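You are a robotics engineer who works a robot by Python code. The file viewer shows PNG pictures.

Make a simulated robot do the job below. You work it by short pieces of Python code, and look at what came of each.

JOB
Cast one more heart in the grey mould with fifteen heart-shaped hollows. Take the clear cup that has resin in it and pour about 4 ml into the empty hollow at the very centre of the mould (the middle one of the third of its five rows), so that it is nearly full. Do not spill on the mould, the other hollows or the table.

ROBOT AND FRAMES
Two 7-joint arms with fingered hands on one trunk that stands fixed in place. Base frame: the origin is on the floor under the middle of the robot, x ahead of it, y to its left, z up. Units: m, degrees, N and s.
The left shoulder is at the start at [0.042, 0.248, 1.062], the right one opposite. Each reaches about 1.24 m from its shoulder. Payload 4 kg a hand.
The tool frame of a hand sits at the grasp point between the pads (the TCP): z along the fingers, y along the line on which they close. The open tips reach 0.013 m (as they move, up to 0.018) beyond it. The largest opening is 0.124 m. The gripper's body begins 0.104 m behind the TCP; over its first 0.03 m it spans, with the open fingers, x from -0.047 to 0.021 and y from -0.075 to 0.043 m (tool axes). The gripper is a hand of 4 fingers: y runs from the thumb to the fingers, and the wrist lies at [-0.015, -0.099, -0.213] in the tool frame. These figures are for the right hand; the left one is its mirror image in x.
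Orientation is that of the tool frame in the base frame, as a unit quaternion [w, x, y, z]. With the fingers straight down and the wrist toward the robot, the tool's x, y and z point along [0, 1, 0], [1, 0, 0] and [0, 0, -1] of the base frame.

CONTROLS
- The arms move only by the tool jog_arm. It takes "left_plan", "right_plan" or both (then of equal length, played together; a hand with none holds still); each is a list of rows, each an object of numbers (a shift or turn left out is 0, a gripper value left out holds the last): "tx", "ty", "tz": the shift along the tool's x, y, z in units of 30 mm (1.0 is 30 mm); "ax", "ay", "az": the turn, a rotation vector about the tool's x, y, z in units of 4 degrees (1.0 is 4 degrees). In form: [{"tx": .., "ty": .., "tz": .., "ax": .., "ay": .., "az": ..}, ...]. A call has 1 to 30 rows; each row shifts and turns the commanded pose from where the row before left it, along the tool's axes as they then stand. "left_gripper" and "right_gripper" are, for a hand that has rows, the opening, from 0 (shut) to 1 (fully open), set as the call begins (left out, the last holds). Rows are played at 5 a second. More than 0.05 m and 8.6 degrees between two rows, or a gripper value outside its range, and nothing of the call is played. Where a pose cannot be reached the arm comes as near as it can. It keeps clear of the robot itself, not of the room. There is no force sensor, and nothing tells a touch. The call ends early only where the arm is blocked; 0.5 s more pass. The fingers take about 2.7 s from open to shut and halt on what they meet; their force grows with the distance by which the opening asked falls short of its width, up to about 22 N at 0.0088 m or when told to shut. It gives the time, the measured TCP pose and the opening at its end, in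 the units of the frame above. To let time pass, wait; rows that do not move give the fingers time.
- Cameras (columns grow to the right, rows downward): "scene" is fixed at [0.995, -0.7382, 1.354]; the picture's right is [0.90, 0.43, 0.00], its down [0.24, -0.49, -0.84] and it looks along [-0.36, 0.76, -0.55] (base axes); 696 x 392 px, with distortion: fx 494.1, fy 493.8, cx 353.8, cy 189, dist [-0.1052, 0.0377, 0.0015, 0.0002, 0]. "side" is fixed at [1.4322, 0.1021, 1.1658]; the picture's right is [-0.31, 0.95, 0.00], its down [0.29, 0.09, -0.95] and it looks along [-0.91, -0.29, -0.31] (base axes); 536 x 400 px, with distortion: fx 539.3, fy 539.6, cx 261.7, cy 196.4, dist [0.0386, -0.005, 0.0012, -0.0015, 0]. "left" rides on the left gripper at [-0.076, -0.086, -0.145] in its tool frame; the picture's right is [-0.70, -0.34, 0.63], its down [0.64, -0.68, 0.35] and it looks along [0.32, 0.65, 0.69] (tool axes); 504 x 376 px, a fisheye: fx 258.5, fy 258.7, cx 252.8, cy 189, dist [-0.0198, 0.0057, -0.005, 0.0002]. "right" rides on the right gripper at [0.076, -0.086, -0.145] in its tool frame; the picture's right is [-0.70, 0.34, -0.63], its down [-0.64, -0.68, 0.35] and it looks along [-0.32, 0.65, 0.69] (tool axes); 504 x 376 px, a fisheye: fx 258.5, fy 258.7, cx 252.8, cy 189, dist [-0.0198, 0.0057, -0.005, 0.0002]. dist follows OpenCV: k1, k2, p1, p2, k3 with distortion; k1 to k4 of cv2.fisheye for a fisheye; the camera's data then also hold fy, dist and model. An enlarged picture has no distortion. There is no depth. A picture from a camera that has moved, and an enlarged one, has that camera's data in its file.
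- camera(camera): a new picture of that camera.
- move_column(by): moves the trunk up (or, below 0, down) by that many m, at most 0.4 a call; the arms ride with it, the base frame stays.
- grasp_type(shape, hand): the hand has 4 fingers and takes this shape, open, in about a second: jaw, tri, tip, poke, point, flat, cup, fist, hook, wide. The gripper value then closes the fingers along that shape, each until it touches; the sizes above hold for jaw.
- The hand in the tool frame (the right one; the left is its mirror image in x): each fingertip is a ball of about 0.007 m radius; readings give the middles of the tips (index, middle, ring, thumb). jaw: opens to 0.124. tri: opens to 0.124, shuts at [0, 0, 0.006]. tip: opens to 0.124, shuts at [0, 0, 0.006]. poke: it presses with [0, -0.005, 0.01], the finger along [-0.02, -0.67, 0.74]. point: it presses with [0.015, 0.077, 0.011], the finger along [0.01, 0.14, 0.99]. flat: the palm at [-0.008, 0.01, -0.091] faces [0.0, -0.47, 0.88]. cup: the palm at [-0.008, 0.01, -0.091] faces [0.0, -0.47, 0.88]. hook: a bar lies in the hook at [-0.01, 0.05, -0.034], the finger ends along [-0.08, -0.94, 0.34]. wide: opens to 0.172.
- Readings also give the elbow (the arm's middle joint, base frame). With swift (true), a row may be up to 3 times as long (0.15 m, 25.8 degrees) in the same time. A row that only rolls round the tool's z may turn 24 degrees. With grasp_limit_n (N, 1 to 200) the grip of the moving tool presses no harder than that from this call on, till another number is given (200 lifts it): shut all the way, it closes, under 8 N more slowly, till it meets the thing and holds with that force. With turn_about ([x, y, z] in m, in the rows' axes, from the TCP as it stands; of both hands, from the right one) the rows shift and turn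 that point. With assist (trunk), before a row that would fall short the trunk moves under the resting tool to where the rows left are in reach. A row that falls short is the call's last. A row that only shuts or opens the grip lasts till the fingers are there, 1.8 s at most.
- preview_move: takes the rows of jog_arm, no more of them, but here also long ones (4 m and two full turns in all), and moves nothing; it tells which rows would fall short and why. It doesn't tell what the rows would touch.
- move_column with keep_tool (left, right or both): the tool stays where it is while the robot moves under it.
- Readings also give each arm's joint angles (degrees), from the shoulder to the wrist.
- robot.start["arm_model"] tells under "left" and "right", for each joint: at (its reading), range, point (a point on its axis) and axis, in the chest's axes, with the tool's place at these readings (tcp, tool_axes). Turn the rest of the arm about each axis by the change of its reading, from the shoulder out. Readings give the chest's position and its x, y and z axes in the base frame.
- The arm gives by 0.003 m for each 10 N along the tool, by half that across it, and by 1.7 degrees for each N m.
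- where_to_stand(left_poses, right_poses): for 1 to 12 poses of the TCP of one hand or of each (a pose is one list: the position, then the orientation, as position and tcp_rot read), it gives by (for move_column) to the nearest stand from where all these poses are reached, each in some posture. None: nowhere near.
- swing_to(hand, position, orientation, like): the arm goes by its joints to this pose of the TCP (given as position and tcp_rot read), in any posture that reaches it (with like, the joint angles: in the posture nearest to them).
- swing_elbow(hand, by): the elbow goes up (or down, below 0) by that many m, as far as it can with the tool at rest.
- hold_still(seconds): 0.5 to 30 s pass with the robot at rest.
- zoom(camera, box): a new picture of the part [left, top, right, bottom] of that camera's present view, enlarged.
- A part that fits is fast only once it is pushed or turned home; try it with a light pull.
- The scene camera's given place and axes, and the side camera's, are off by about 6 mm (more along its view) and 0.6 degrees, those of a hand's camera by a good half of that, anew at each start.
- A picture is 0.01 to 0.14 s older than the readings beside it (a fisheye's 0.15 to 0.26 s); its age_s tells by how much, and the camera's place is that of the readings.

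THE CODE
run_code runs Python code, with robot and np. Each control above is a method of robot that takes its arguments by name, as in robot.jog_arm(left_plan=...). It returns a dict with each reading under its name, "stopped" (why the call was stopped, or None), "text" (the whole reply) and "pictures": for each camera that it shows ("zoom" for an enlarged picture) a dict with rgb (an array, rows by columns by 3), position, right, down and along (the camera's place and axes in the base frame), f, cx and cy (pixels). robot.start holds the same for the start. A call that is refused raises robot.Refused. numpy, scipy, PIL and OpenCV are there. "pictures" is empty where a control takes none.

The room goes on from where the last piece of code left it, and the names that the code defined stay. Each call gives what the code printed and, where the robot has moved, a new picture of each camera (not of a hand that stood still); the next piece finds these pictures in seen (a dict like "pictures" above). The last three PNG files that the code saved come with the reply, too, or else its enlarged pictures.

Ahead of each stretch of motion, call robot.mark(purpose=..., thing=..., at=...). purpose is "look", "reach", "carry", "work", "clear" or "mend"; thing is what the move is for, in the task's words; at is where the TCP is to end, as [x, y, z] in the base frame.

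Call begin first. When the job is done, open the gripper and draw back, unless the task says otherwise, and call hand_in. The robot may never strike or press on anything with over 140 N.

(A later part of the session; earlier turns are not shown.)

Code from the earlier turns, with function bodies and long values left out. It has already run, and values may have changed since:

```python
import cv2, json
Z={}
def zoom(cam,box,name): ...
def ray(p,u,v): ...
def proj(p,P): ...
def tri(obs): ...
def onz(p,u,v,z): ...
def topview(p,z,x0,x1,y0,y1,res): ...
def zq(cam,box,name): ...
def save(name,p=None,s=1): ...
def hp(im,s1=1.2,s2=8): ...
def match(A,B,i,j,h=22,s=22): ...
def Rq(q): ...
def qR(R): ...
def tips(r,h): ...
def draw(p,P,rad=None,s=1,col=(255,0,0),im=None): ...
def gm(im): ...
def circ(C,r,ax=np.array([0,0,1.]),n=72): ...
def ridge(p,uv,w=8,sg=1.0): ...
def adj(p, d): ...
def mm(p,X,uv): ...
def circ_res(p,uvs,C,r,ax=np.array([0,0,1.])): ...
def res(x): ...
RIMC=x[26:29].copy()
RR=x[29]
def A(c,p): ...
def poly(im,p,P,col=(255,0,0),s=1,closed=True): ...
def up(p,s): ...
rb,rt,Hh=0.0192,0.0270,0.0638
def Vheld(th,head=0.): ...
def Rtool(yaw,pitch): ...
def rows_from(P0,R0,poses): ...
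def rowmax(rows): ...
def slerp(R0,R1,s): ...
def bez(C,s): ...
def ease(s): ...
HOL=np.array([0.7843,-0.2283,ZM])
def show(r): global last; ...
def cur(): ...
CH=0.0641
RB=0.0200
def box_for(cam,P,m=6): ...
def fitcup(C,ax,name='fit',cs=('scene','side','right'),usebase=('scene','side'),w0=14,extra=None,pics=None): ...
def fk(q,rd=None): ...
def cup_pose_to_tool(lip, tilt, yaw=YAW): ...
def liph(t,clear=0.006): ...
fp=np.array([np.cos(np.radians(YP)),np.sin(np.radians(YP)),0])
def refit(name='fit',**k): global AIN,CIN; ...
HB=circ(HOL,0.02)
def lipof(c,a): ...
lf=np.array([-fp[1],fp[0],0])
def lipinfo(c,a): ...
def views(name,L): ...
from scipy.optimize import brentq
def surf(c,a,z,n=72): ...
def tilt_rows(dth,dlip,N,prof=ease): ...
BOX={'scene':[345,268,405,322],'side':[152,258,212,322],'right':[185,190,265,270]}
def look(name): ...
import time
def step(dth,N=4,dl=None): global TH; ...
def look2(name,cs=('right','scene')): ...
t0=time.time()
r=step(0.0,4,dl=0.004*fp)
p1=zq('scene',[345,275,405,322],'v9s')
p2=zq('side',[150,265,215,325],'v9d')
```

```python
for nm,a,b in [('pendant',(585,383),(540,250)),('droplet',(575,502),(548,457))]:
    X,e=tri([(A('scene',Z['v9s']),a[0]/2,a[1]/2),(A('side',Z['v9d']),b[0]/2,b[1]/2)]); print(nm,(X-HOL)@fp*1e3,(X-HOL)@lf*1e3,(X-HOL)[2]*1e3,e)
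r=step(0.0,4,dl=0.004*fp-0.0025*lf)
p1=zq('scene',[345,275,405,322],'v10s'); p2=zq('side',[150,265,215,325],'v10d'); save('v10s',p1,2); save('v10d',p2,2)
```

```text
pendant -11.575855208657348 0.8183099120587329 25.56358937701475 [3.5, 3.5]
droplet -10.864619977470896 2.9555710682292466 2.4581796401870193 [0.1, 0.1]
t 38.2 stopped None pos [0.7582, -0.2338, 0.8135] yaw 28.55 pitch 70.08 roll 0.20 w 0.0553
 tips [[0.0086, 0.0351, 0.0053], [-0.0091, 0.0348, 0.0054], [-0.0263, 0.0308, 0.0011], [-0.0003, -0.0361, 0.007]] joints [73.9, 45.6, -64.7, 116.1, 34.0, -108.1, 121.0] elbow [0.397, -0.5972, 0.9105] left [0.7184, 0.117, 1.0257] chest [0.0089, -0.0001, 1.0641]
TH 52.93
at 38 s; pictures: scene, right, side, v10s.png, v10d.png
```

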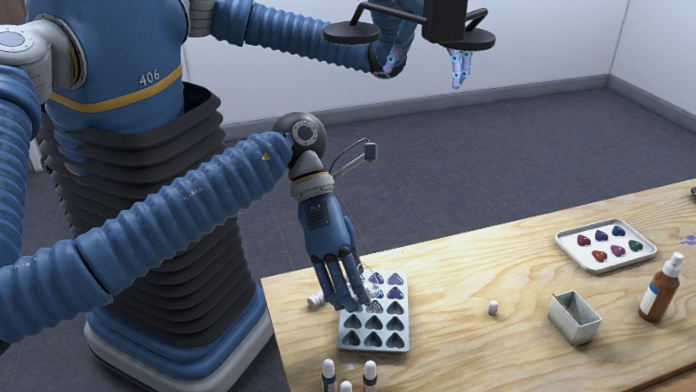

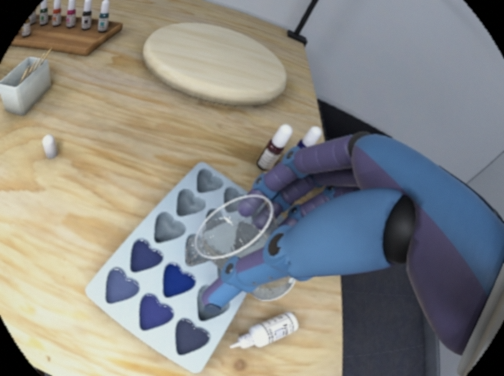

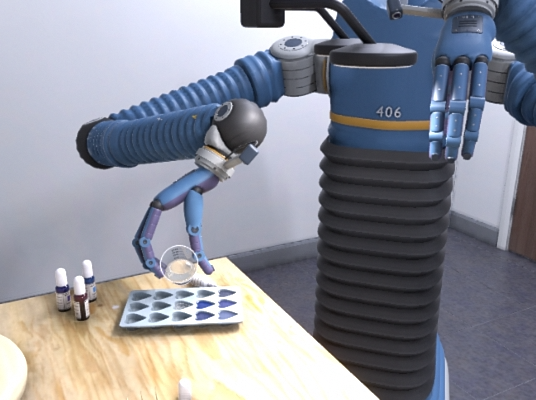

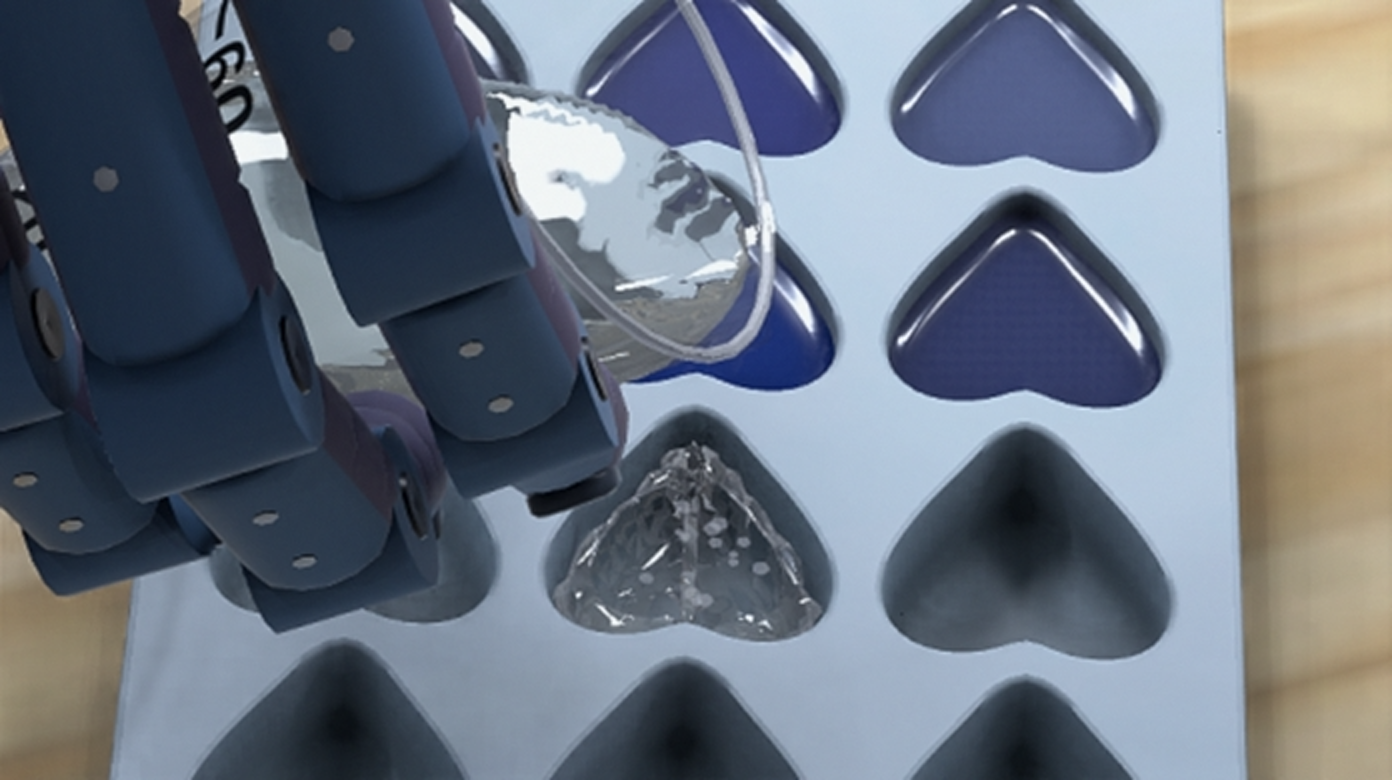

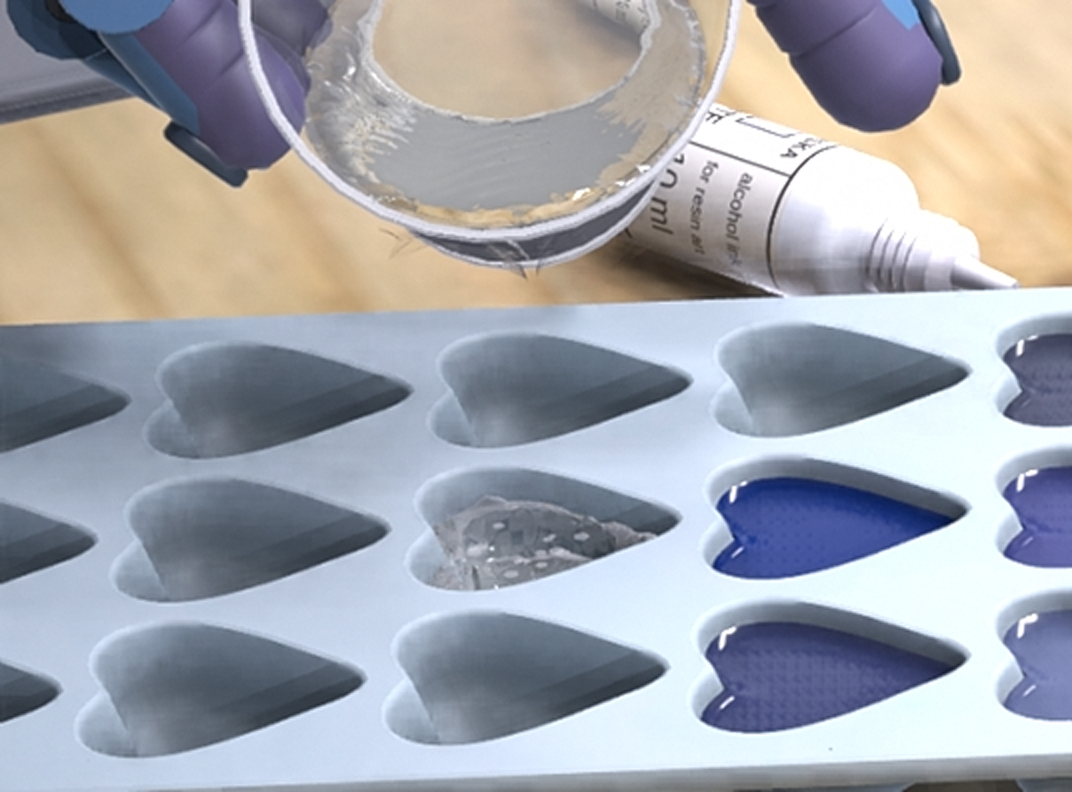

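```python
def hol_views(name,overlay=None):
    out={}
    for c,box in (('scene',[358,296,392,320]),('side',[160,295,210,318])):
        p=A(c,zq(c,box,name+c)); out[c]=p
    crops=[]
    for c,(w,h) in (('scene',(190,150)),('side',(200,110))):
        p=out[c]; s=4; im=up(p,s); u,v=proj(p,HOL)[0]
        crops.append(cv2.getRectSubPix(im,(900,600),(u*s,v*s)))
    save(name,np.hstack(crops)); return out
HV=hol_views('h1'); print({c:(HV[c]['f'],HV[c]['rgb'].shape) for c in HV})
c_,a_,ps=refit('fit9',extra=HB); L=lipinfo(c_,a_)
```

```text
{'scene': (7075.4, (390, 696, 3)), 'side': (5814.1, (396, 536, 3))}
rim [ 0.7758 -0.2337  0.8276] axis [0.7263 0.3476 0.593 ] tilt 53.63 | in hand [ 0.0194  0.0084 -0.008 ] [ 0.958   0.0438 -0.2834] med res mm 0.20
lip [ 0.7907 -0.2266  0.8052] fwd 6.5 left -1.4 up 39.6 mm azimuth 25.6 base clear 7.2
at 43 s; pictures: h1.png
```

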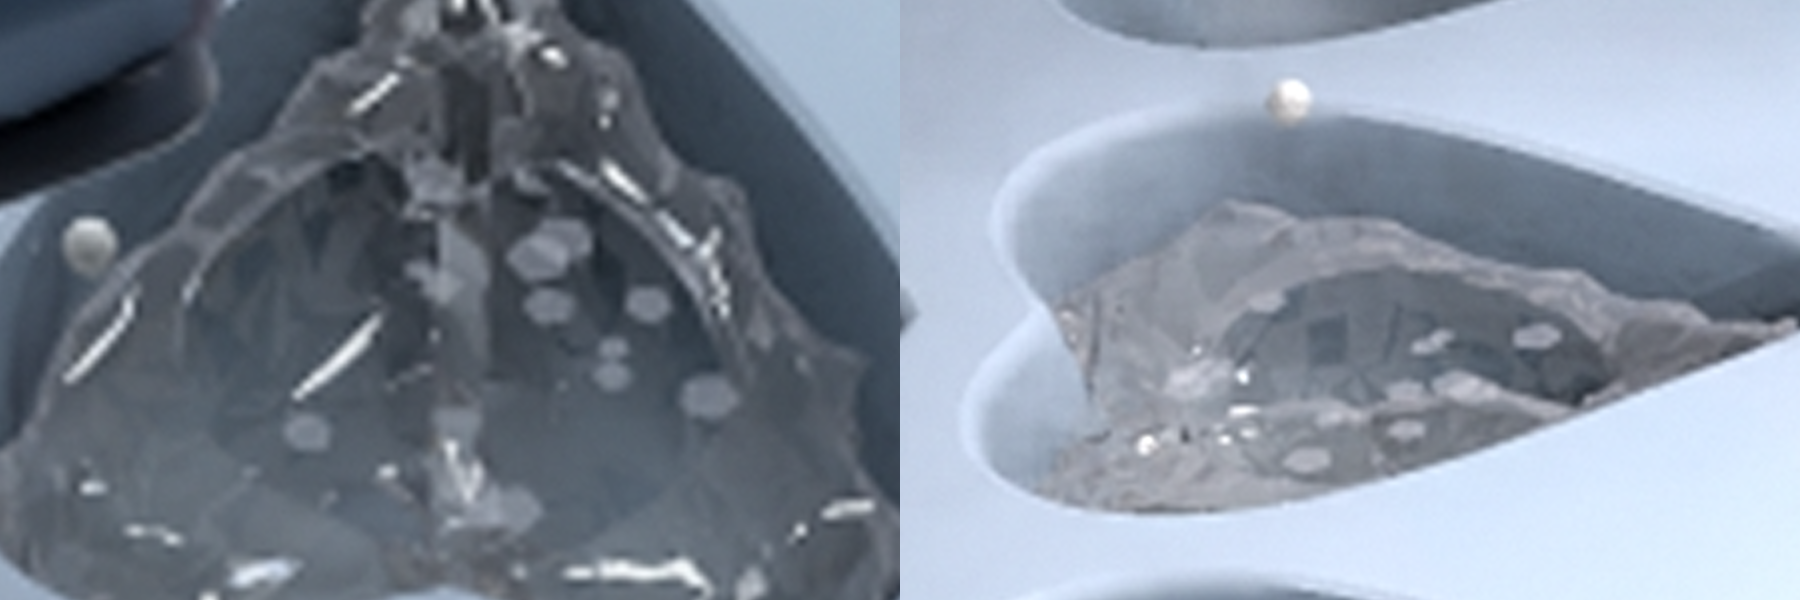

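```python
p1=zq('scene',[345,275,405,322],'v11s'); p2=zq('side',[150,265,215,325],'v11d'); save('v11s',p1,2); save('v11d',p2,2)
```

```text
at 45 s; pictures: v11s.png, v11d.png
```

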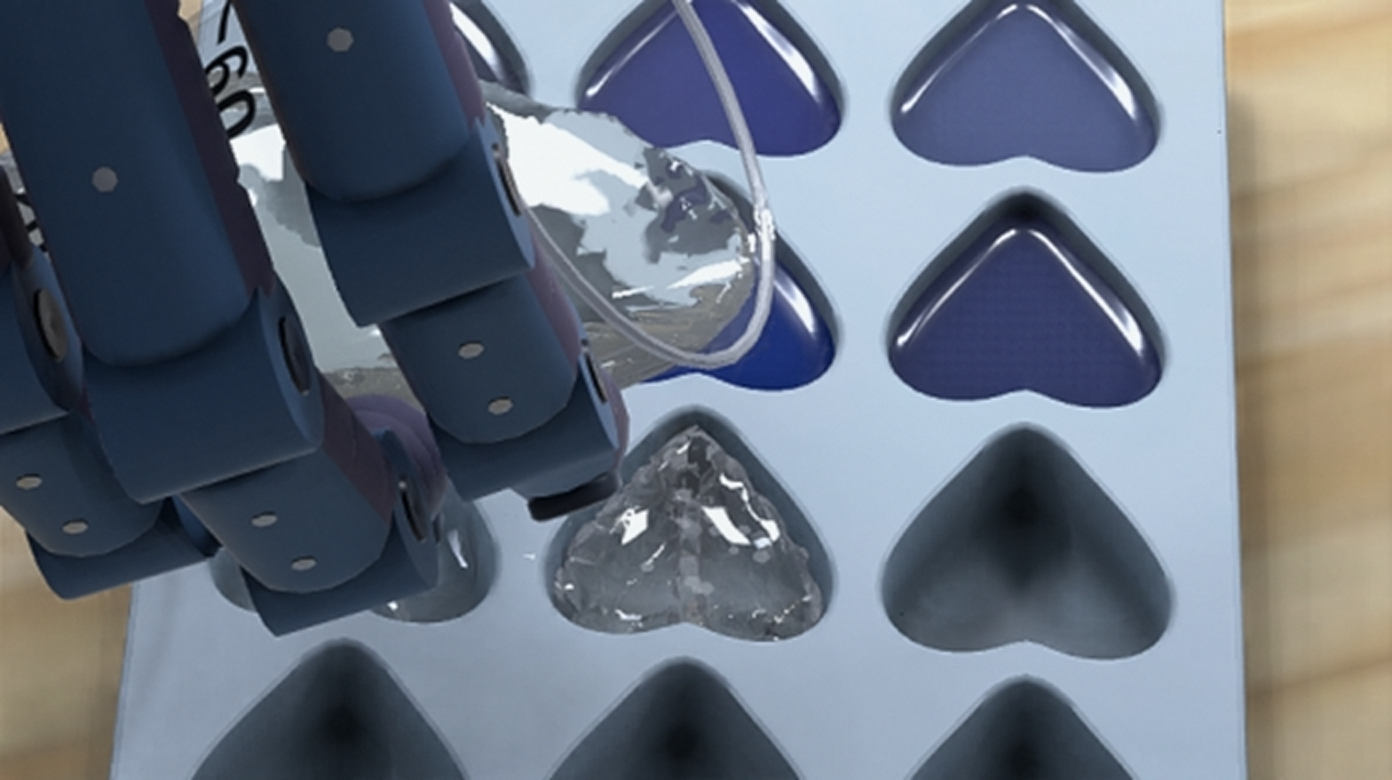

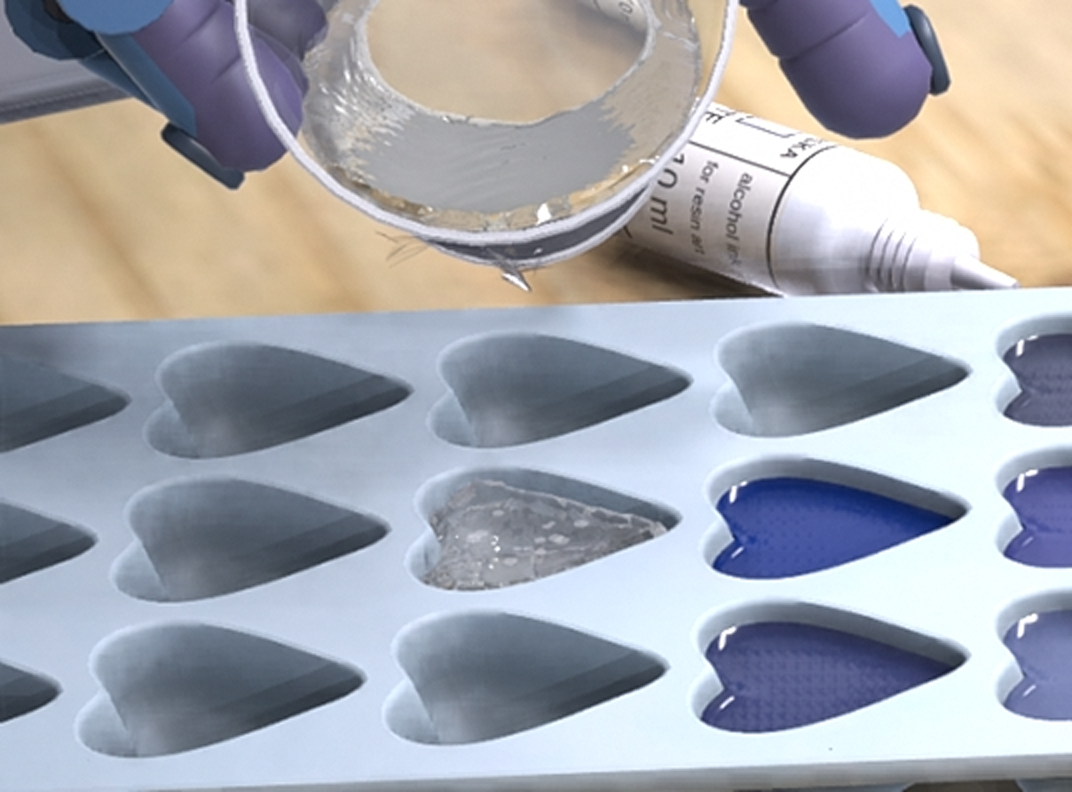

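```python
r=step(-8.0,4,dl=0.005*fp+np.array([0,0,0.007]))
p1=zq('scene',[345,275,405,322],'v12s'); p2=zq('side',[150,265,215,325],'v12d'); save('v12s',p1,2); save('v12d',p2,2)
```

```text
t 49.0 stopped None pos [0.7626, -0.2318, 0.8164] yaw 28.48 pitch 62.09 roll 0.65 w 0.0562
 tips [[0.0086, 0.0351, 0.0053], [-0.0091, 0.0348, 0.0054], [-0.0248, 0.032, 0.0], [-0.0001, -0.0342, 0.0062]] joints [71.3, 47.4, -63.6, 118.8, 29.0, -103.0, 125.1] elbow [0.384, -0.6093, 0.9008] left [0.7183, 0.1169, 1.0257] chest [0.0088, -0.0003, 1.0641]
TH 44.93
at 49 s; pictures: scene, right, side, v12s.png, v12d.png
```

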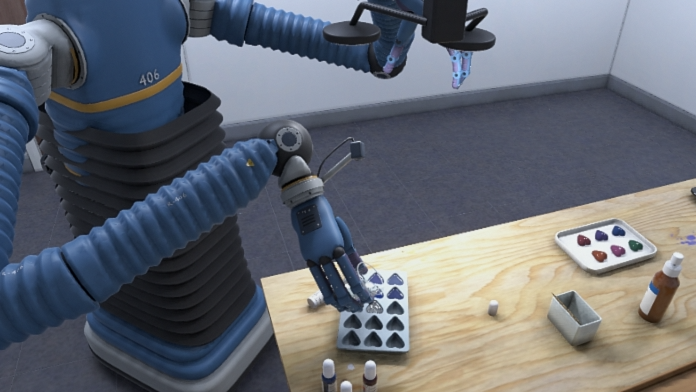

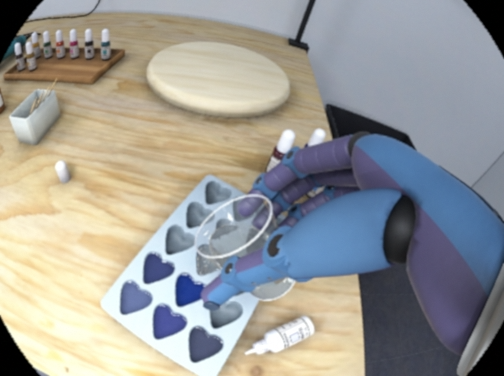

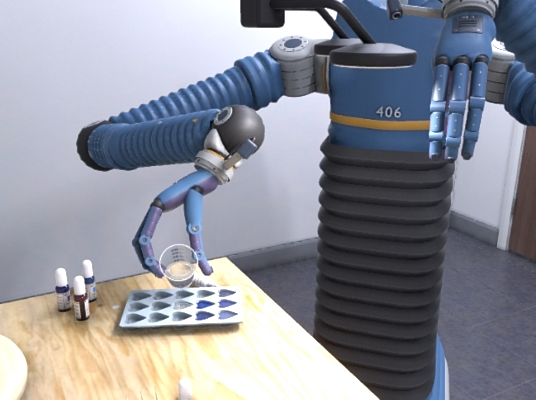

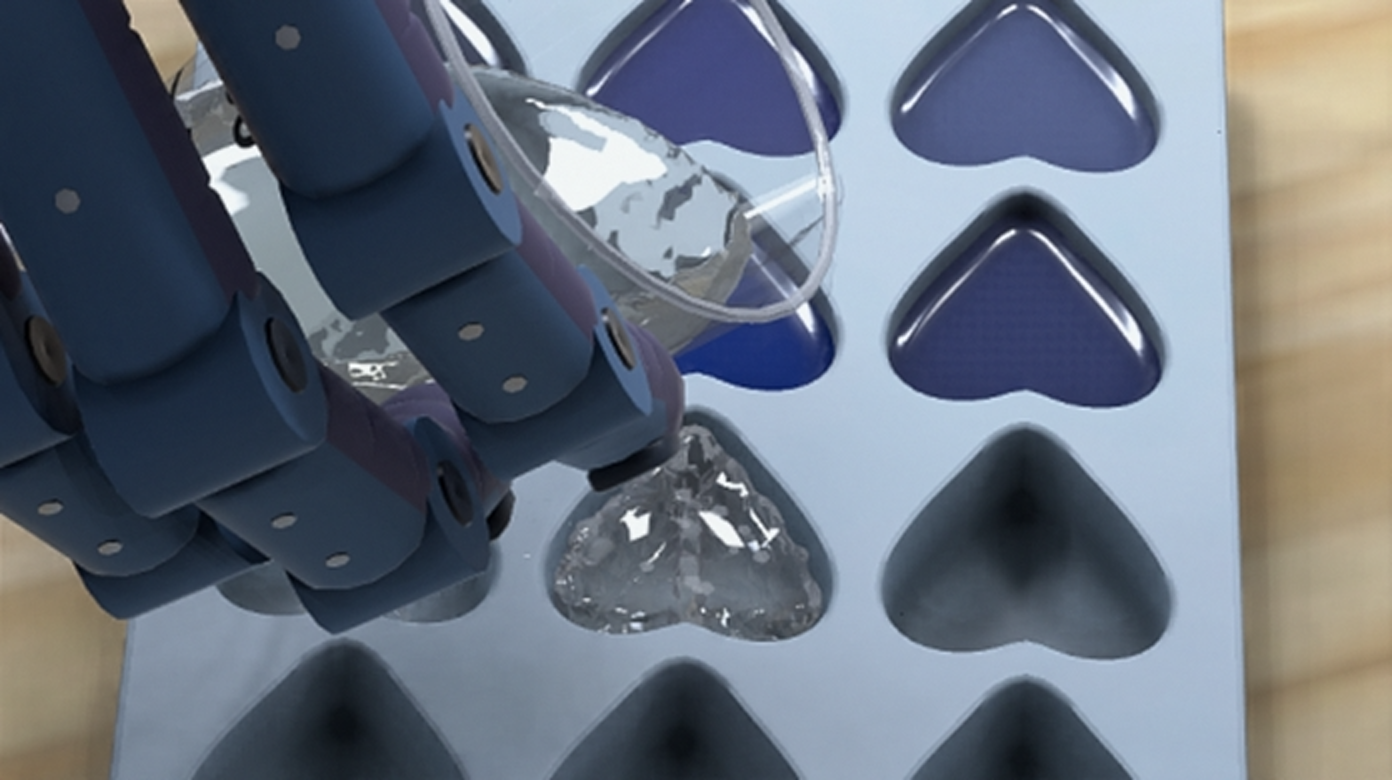

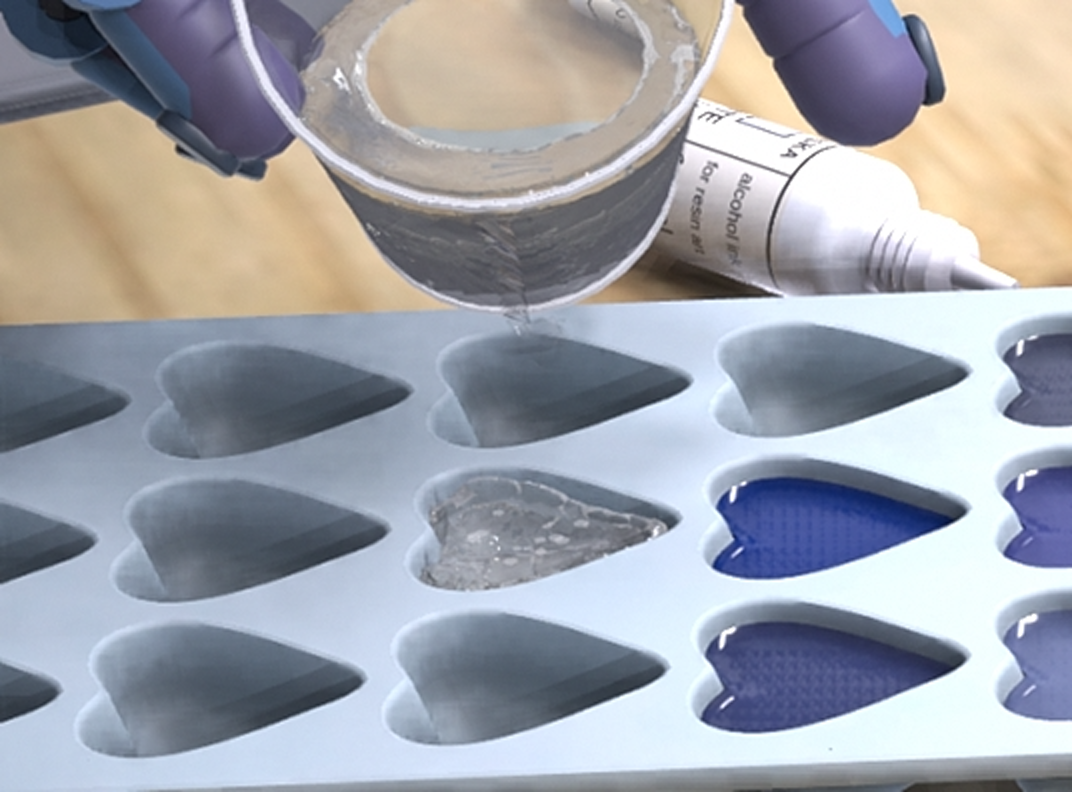

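```python
p2=zq('side',[160,275,205,312],'v13d'); save('v13d',p2,2)
p1=zq('scene',[335,290,400,325],'v13s'); save('v13s',p1,2)
```

```text
at 52 s; pictures: v13d.png, v13s.png
```

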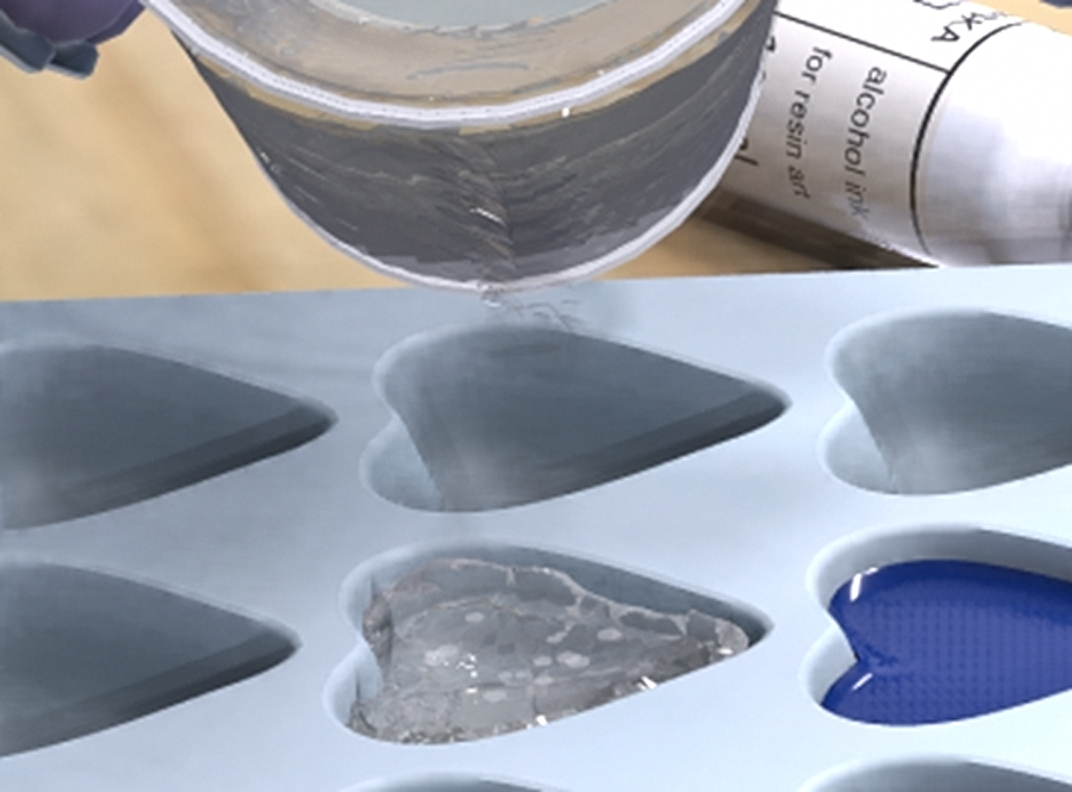

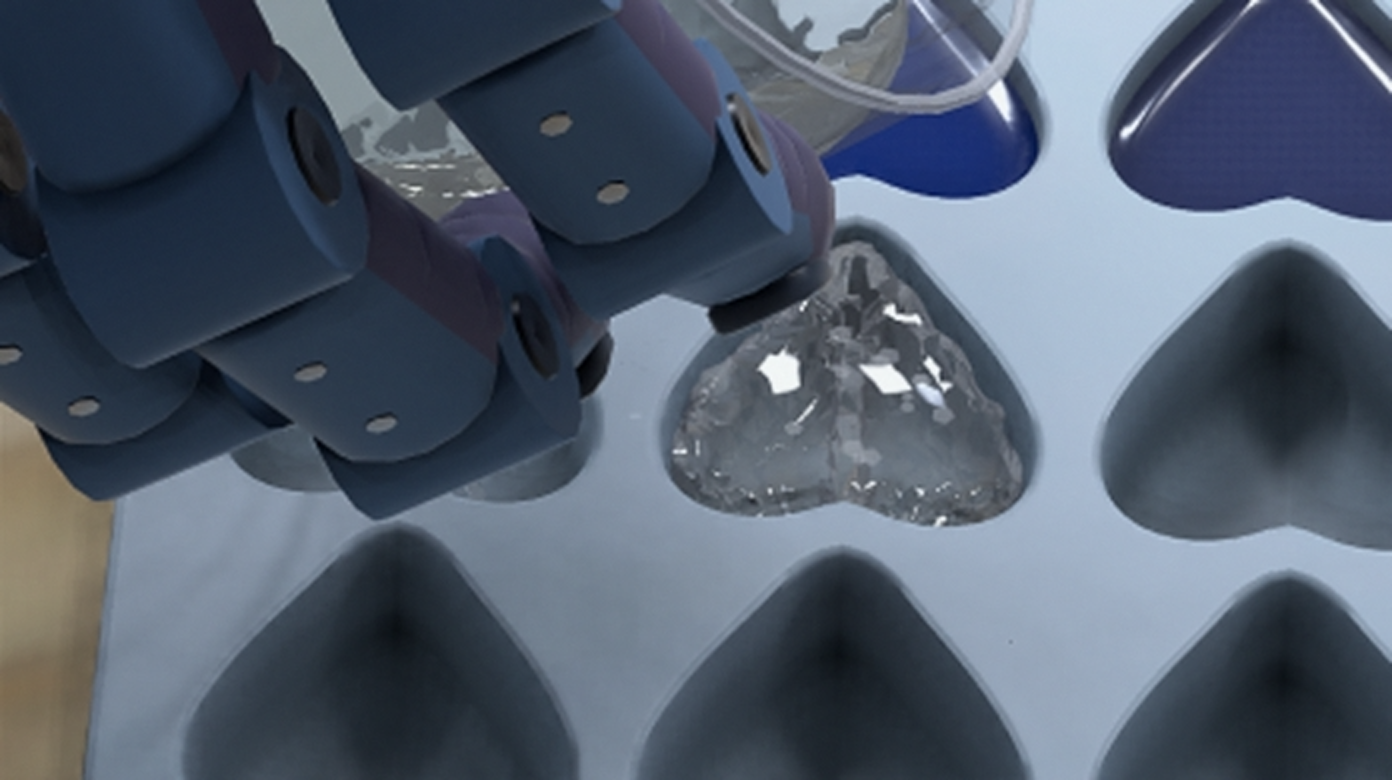

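```python
c_,a_,ps=refit('fit10',extra=HB); L=lipinfo(c_,a_)
def ov(p,c,a,Vs,s=2):
    th=np.degrees(np.arccos(a[2])); Lz=(c+(lipof(c,a)-c)*rt/RR)[2]; im=up(p,s)
    for Vv,col in zip(Vs,[(255,0,0),(0,255,0),(255,255,0)]):
        hd=brentq(lambda h:Vheld(th,h)-Vv,-0.05,0.01); draw(p,surf(c,a,Lz+hd),s=s,im=im,col=col)
    return im
p=A('scene',zq('scene',[335,268,385,300],'q1')); save('q1',ov(p,c_,a_,[48.5,44.5,40.5]))
p=A('side',zq('side',[150,240,208,290],'q2')); save('q2',ov(p,c_,a_,[48.5,44.5,40.5]))
c1=np.array([0.7653,-0.2366,0.8315]); a1=np.array([0.6531,0.3223,0.6853])
save('q3',ov(A('scene',Z['v1scene']),c1,a1,[48.5,44.5,40.5]))
```

```text
rim [ 0.7777 -0.2332  0.8318] axis [0.6291 0.3082 0.7136] tilt 44.47 | in hand [ 0.0183  0.0086 -0.0076] [ 0.9524  0.0372 -0.3027] med res mm 0.26
lip [ 0.7956 -0.2245  0.8122] fwd 11.8 left -1.7 up 46.6 mm azimuth 26.1 base clear 5.7
at 52 s; pictures: q1.png, q2.png, q3.png
```

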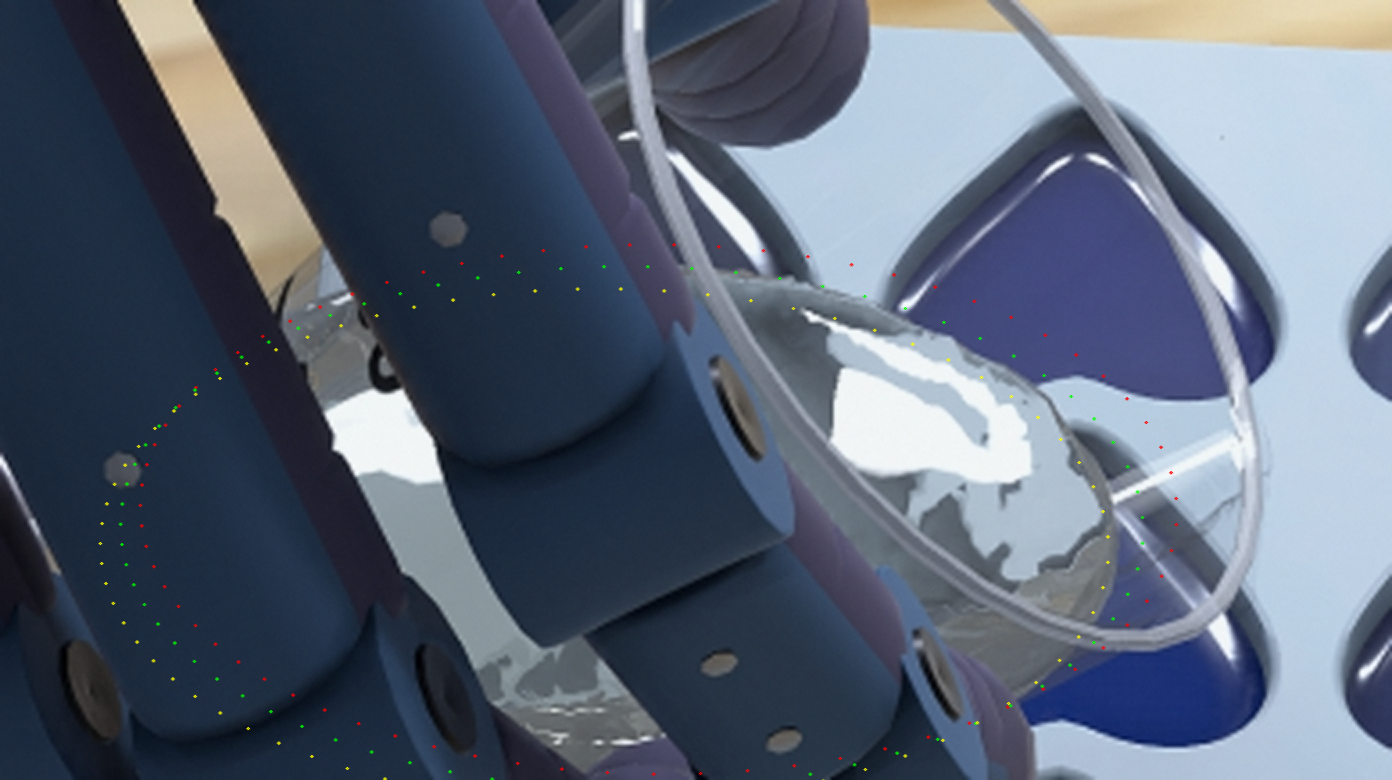

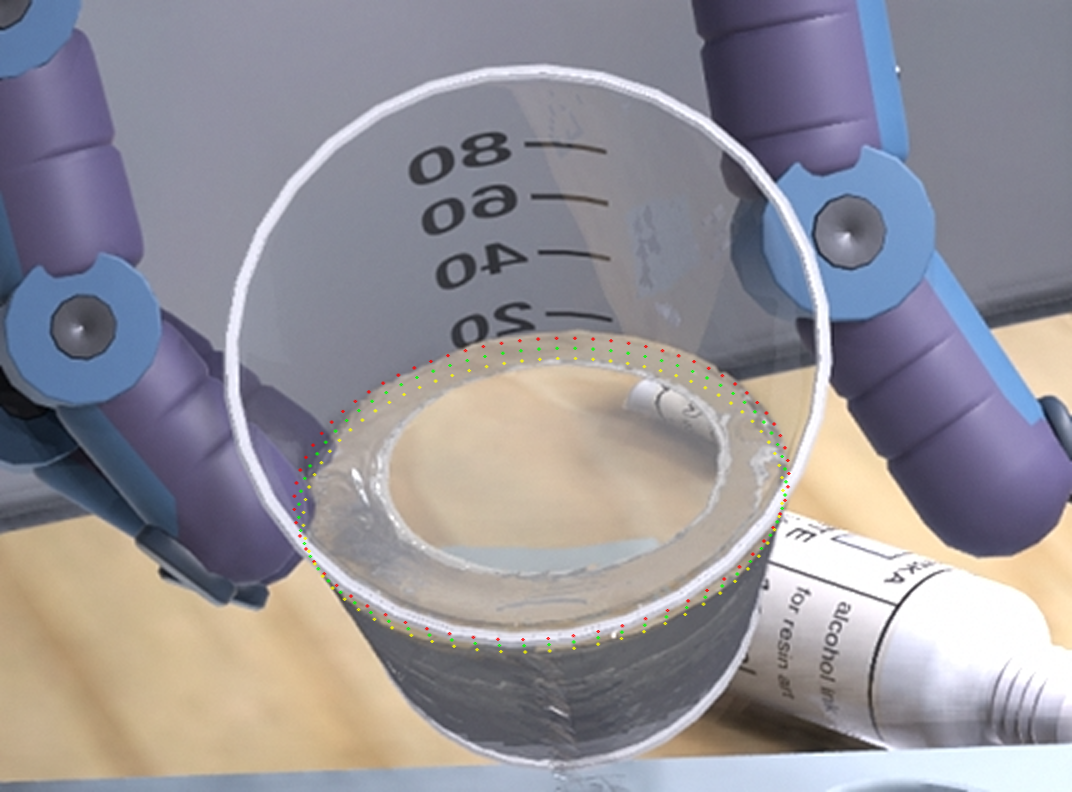

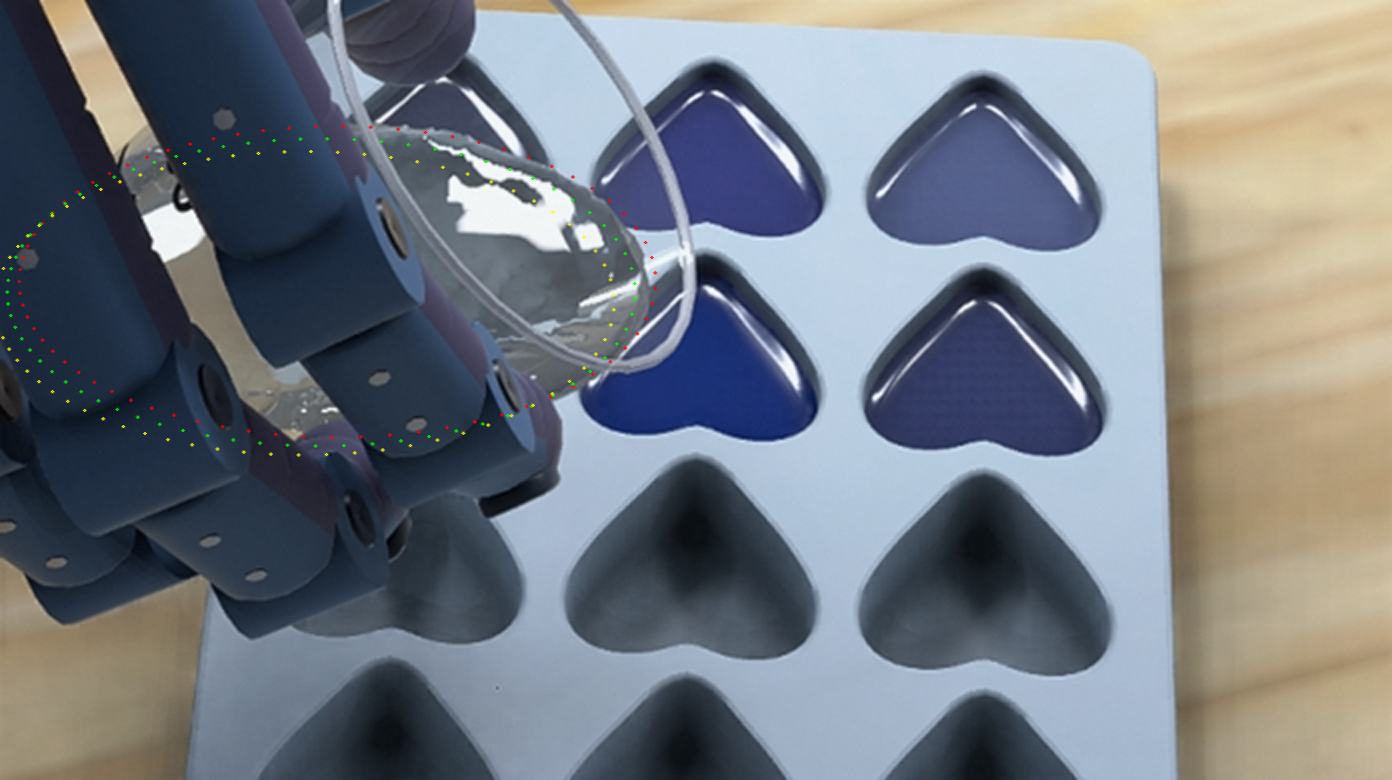

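```python
CIN=np.array([0.0184,0.0080,-0.0072]); AIN=np.array([0.961,0.035,-0.275]); AIN/=np.linalg.norm(AIN)
def upright(rimc,yaw):
    y=np.radians(yaw); f=np.array([np.cos(y),np.sin(y),0])
    return cup_pose_to_tool(np.array(rimc)+RR*f,0,yaw)
Pput,Rput=upright(RIMC,21.5)
Pab=Pput+[0,0,0.010]
P0,R0=cur(); um=np.array([np.cos(np.radians(22.1)),np.sin(np.radians(22.1)),0]); vm=np.array([-um[1],um[0],0])
C=[P0,P0-0.05*um+0.035*vm+[0,0,0.035],P0-0.055*um+0.19*vm+[0,0,0.025],Pab-0.02*um+[0,0,0.035],Pab]
N=24
poses=[(bez(C,ease(k/N)),slerp(R0,Rput,ease(k/(N-8)))) for k in range(1,N+1)]
for P,R in poses[::2]:
    a=R@AIN; b=P+R@(CIN-CH*AIN); o=R@np.array([0,0,1.]); o-=a*(o@a); o/=np.linalg.norm(o); foot=b+RB*o
    print('foot u %.0f v %.0f'%((foot-HOL)@um*1e3,(foot-HOL)@vm*1e3),'low %.4f'%circ(b,RB,a)[:,2].min(),'ring %.4f'%(P+R@[-.047,.06,-.05])[2],'cam',P+R@[.076,-.086,-.145])
rows=rows_from(P0,R0,poses); print(rowmax(rows))
print(robot.preview_move(right_plan=rows)['text'])
```

```text
foot u -41 v -3 low 0.7732 ring 0.8394 cam [ 0.7176 -0.1552  0.9798]
foot u -45 v 4 low 0.7769 ring 0.8403 cam [ 0.6995 -0.1557  0.9836]
foot u -50 v 20 low 0.7825 ring 0.8402 cam [ 0.6684 -0.1512  0.9876]
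foot u -50 v 47 low 0.7879 ring 0.8375 cam [ 0.633  -0.1364  0.9874]
foot u -39 v 82 low 0.7919 ring 0.8316 cam [ 0.6045 -0.1099  0.9814]
foot u -12 v 118 low 0.7937 ring 0.8231 cam [ 0.5933 -0.0751  0.9701]
foot u 29 v 147 low 0.7929 ring 0.8137 cam [ 0.6035 -0.0385  0.9565]
foot u 77 v 166 low 0.7892 ring 0.8048 cam [ 0.6312 -0.0064  0.9444]
foot u 120 v 175 low 0.7824 ring 0.7972 cam [0.6661 0.0174 0.9364]
foot u 150 v 177 low 0.7742 ring 0.7891 cam [0.6933 0.0312 0.9283]
foot u 166 v 177 low 0.7665 ring 0.7813 cam [0.7077 0.0373 0.9205]
foot u 171 v 177 low 0.7615 ring 0.7764 cam [0.7123 0.0391 0.9156]
(np.float64(0.02448035529677201), np.float64(4.328604638656792))
every row is in reach
right fingertips at the last pose, as now bent (base frame): [[0.876, -0.029, 0.813], [0.872, -0.032, 0.797], [0.863, -0.033, 0.783], [0.849, 0.036, 0.803]]
at 52 s; pictures: scene, side
```

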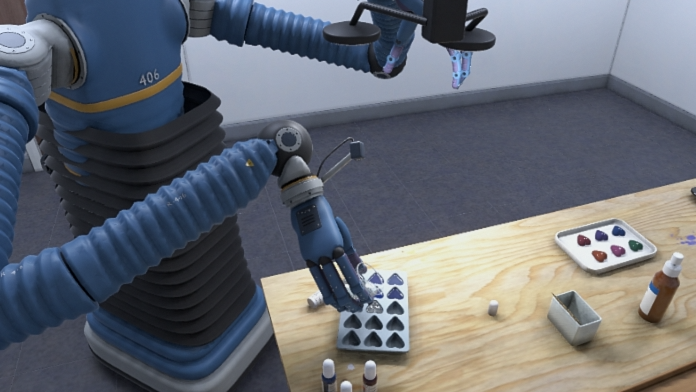

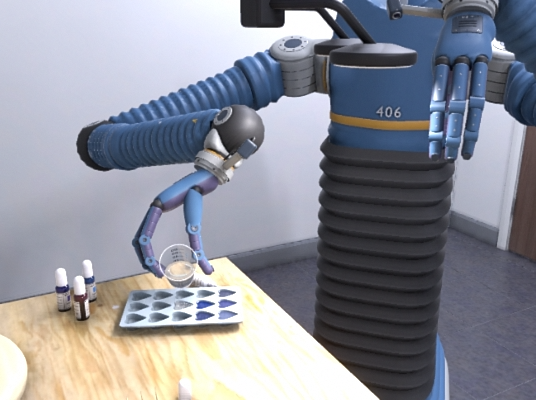

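```python
robot.mark(purpose='carry',thing='clear cup with resin, back to its place',at=[float(v) for v in Pput])
r=robot.jog_arm(right_plan=rows); show(r); print(Pab)
c_,a_,ps=refit('fit11')
p1=zq('scene',[330,262,415,358],'m1'); save('m1',p1,2); p2=zq('side',[150,275,220,330],'m2'); save('m2',p2,2)
```

```text
t 57.7 stopped None pos [0.8574, 0.0003, 0.8047] yaw 22.31 pitch 16.01 roll 1.82 w 0.0564
 tips [[0.0088, 0.0352, 0.0059], [-0.0091, 0.0348, 0.0054], [-0.0248, 0.032, 0.0], [-0.0001, -0.0342, 0.0062]] joints [57.1, 22.0, -63.3, 104.8, -23.8, -87.9, 152.6] elbow [0.4216, -0.4164, 0.7436] left [0.7171, 0.1185, 1.0254] chest [0.0087, -0.0006, 1.0659]
[0.8563 0.0005 0.805 ]
rim [ 0.8584 -0.007   0.8261] axis [-0.0141 -0.0258  0.9996] tilt 1.69 | in hand [ 0.0198  0.0078 -0.0076] [ 0.9534  0.0503 -0.2974] med res mm 0.18
at 58 s; pictures: scene, right, side, m1.png, m2.png
```

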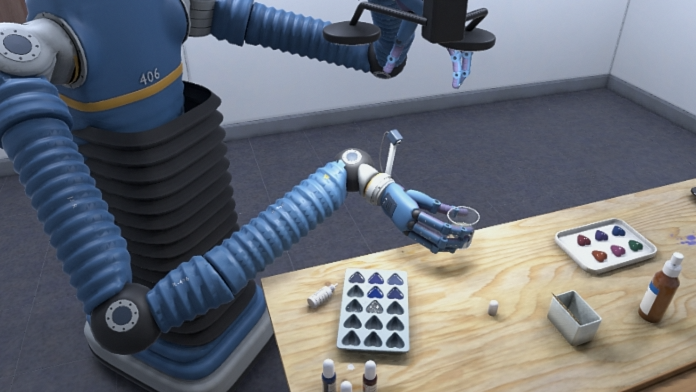

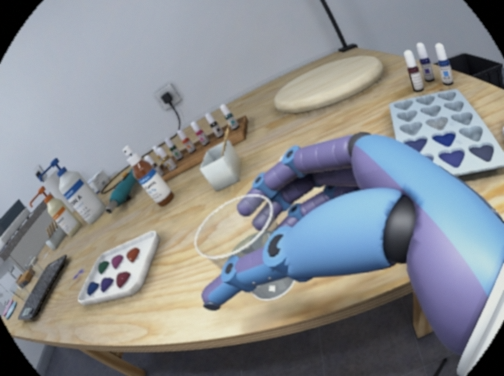

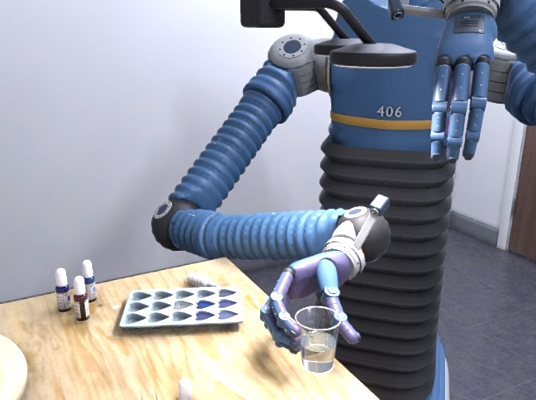

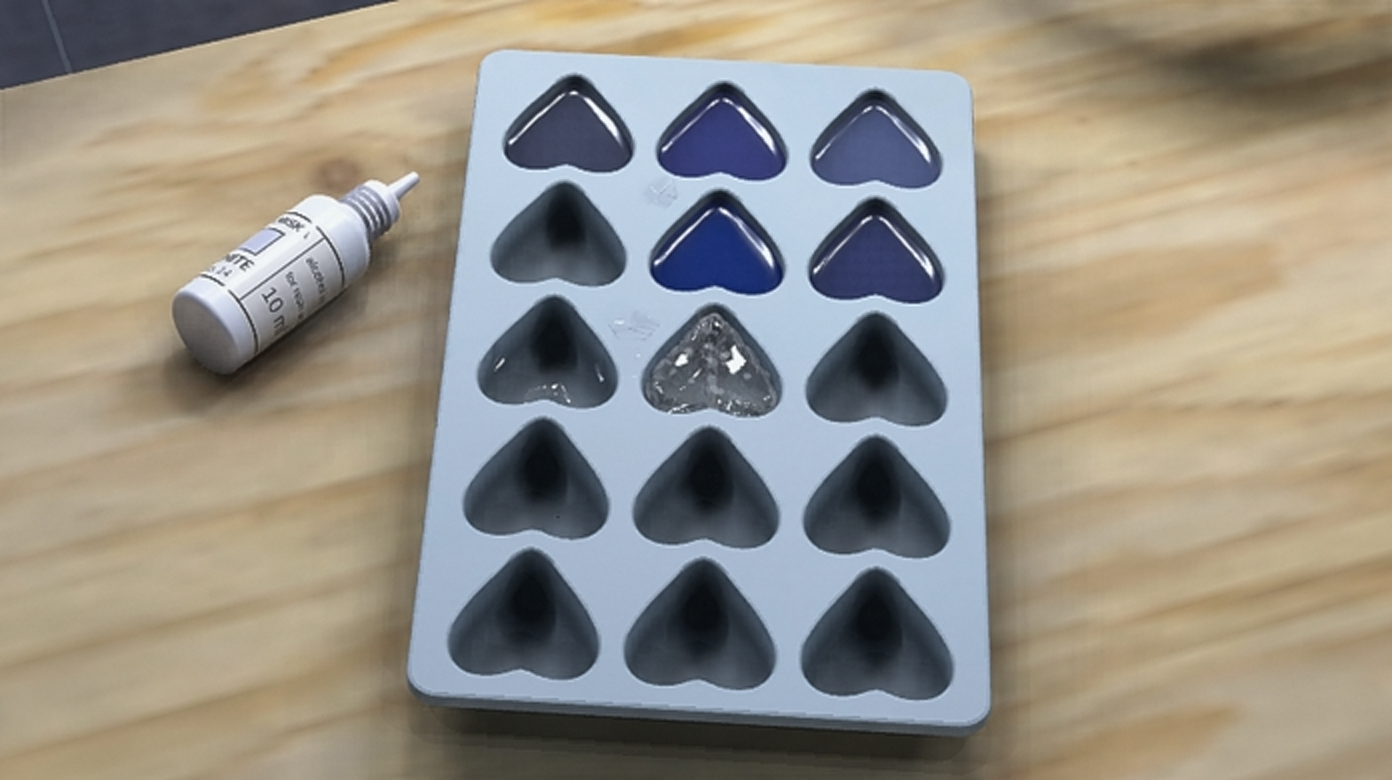

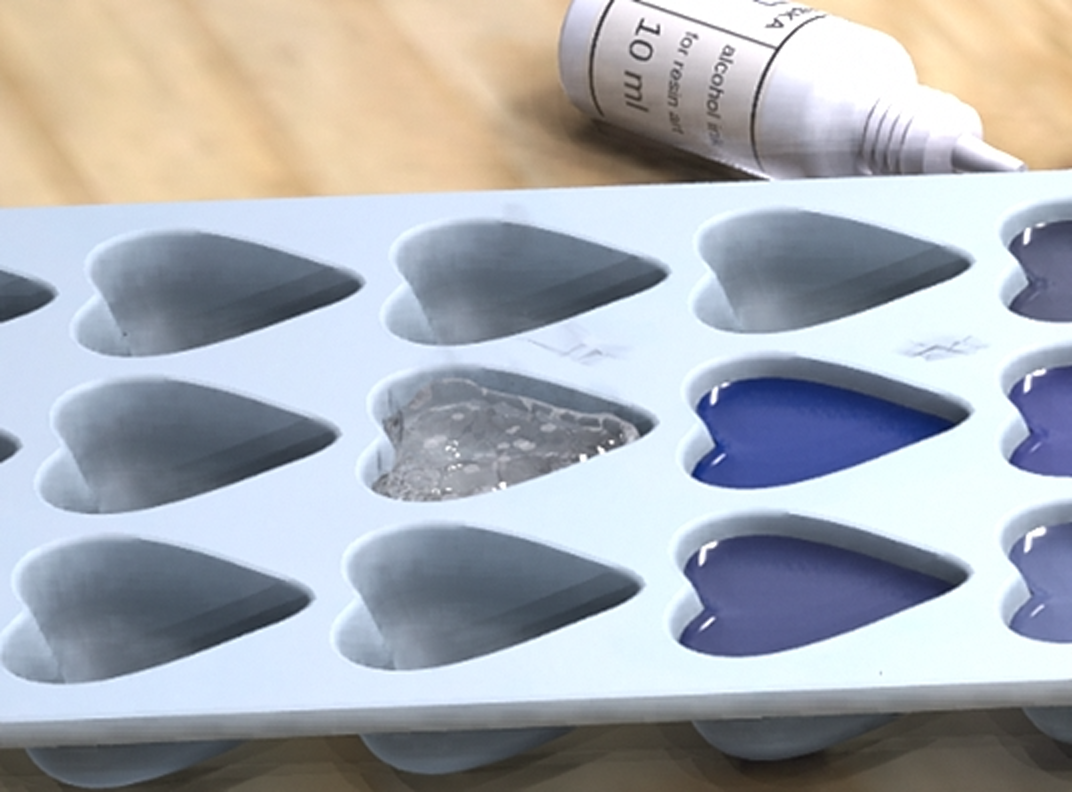

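```python
def level_fit(p,c,a,Vs,s=3):
    im=up(p,s)
    for h,col in zip(Vs,[(255,0,0),(0,255,0),(255,255,0)]):
        z=(c-a*h)[2]; draw(p,surf(c,a,z,48),s=s,im=im,col=col)
    return im
p=A('side',zq('side',[280,295,365,380],'lv')); p0=A('side',Z['sd_cup'])
i0=level_fit(p0,RIMC,np.array([0,0,1.]),[0.029,0.032,0.035]); i1=level_fit(p,c_,a_,[0.029,0.032,0.035])
u,v=proj(p0,RIMC-[0,0,.03])[0]*3; u1,v1=proj(p,c_-a_*.03)[0]*3
save('lv',np.hstack([cv2.getRectSubPix(i0,(800,1000),(u,v)),cv2.getRectSubPix(i1,(800,1000),(u1,v1))]))
p1=zq('scene',[343,296,385,320],'m3'); save('m3',p1,2)
```

```text
at 58 s; pictures: lv.png, m3.png
```

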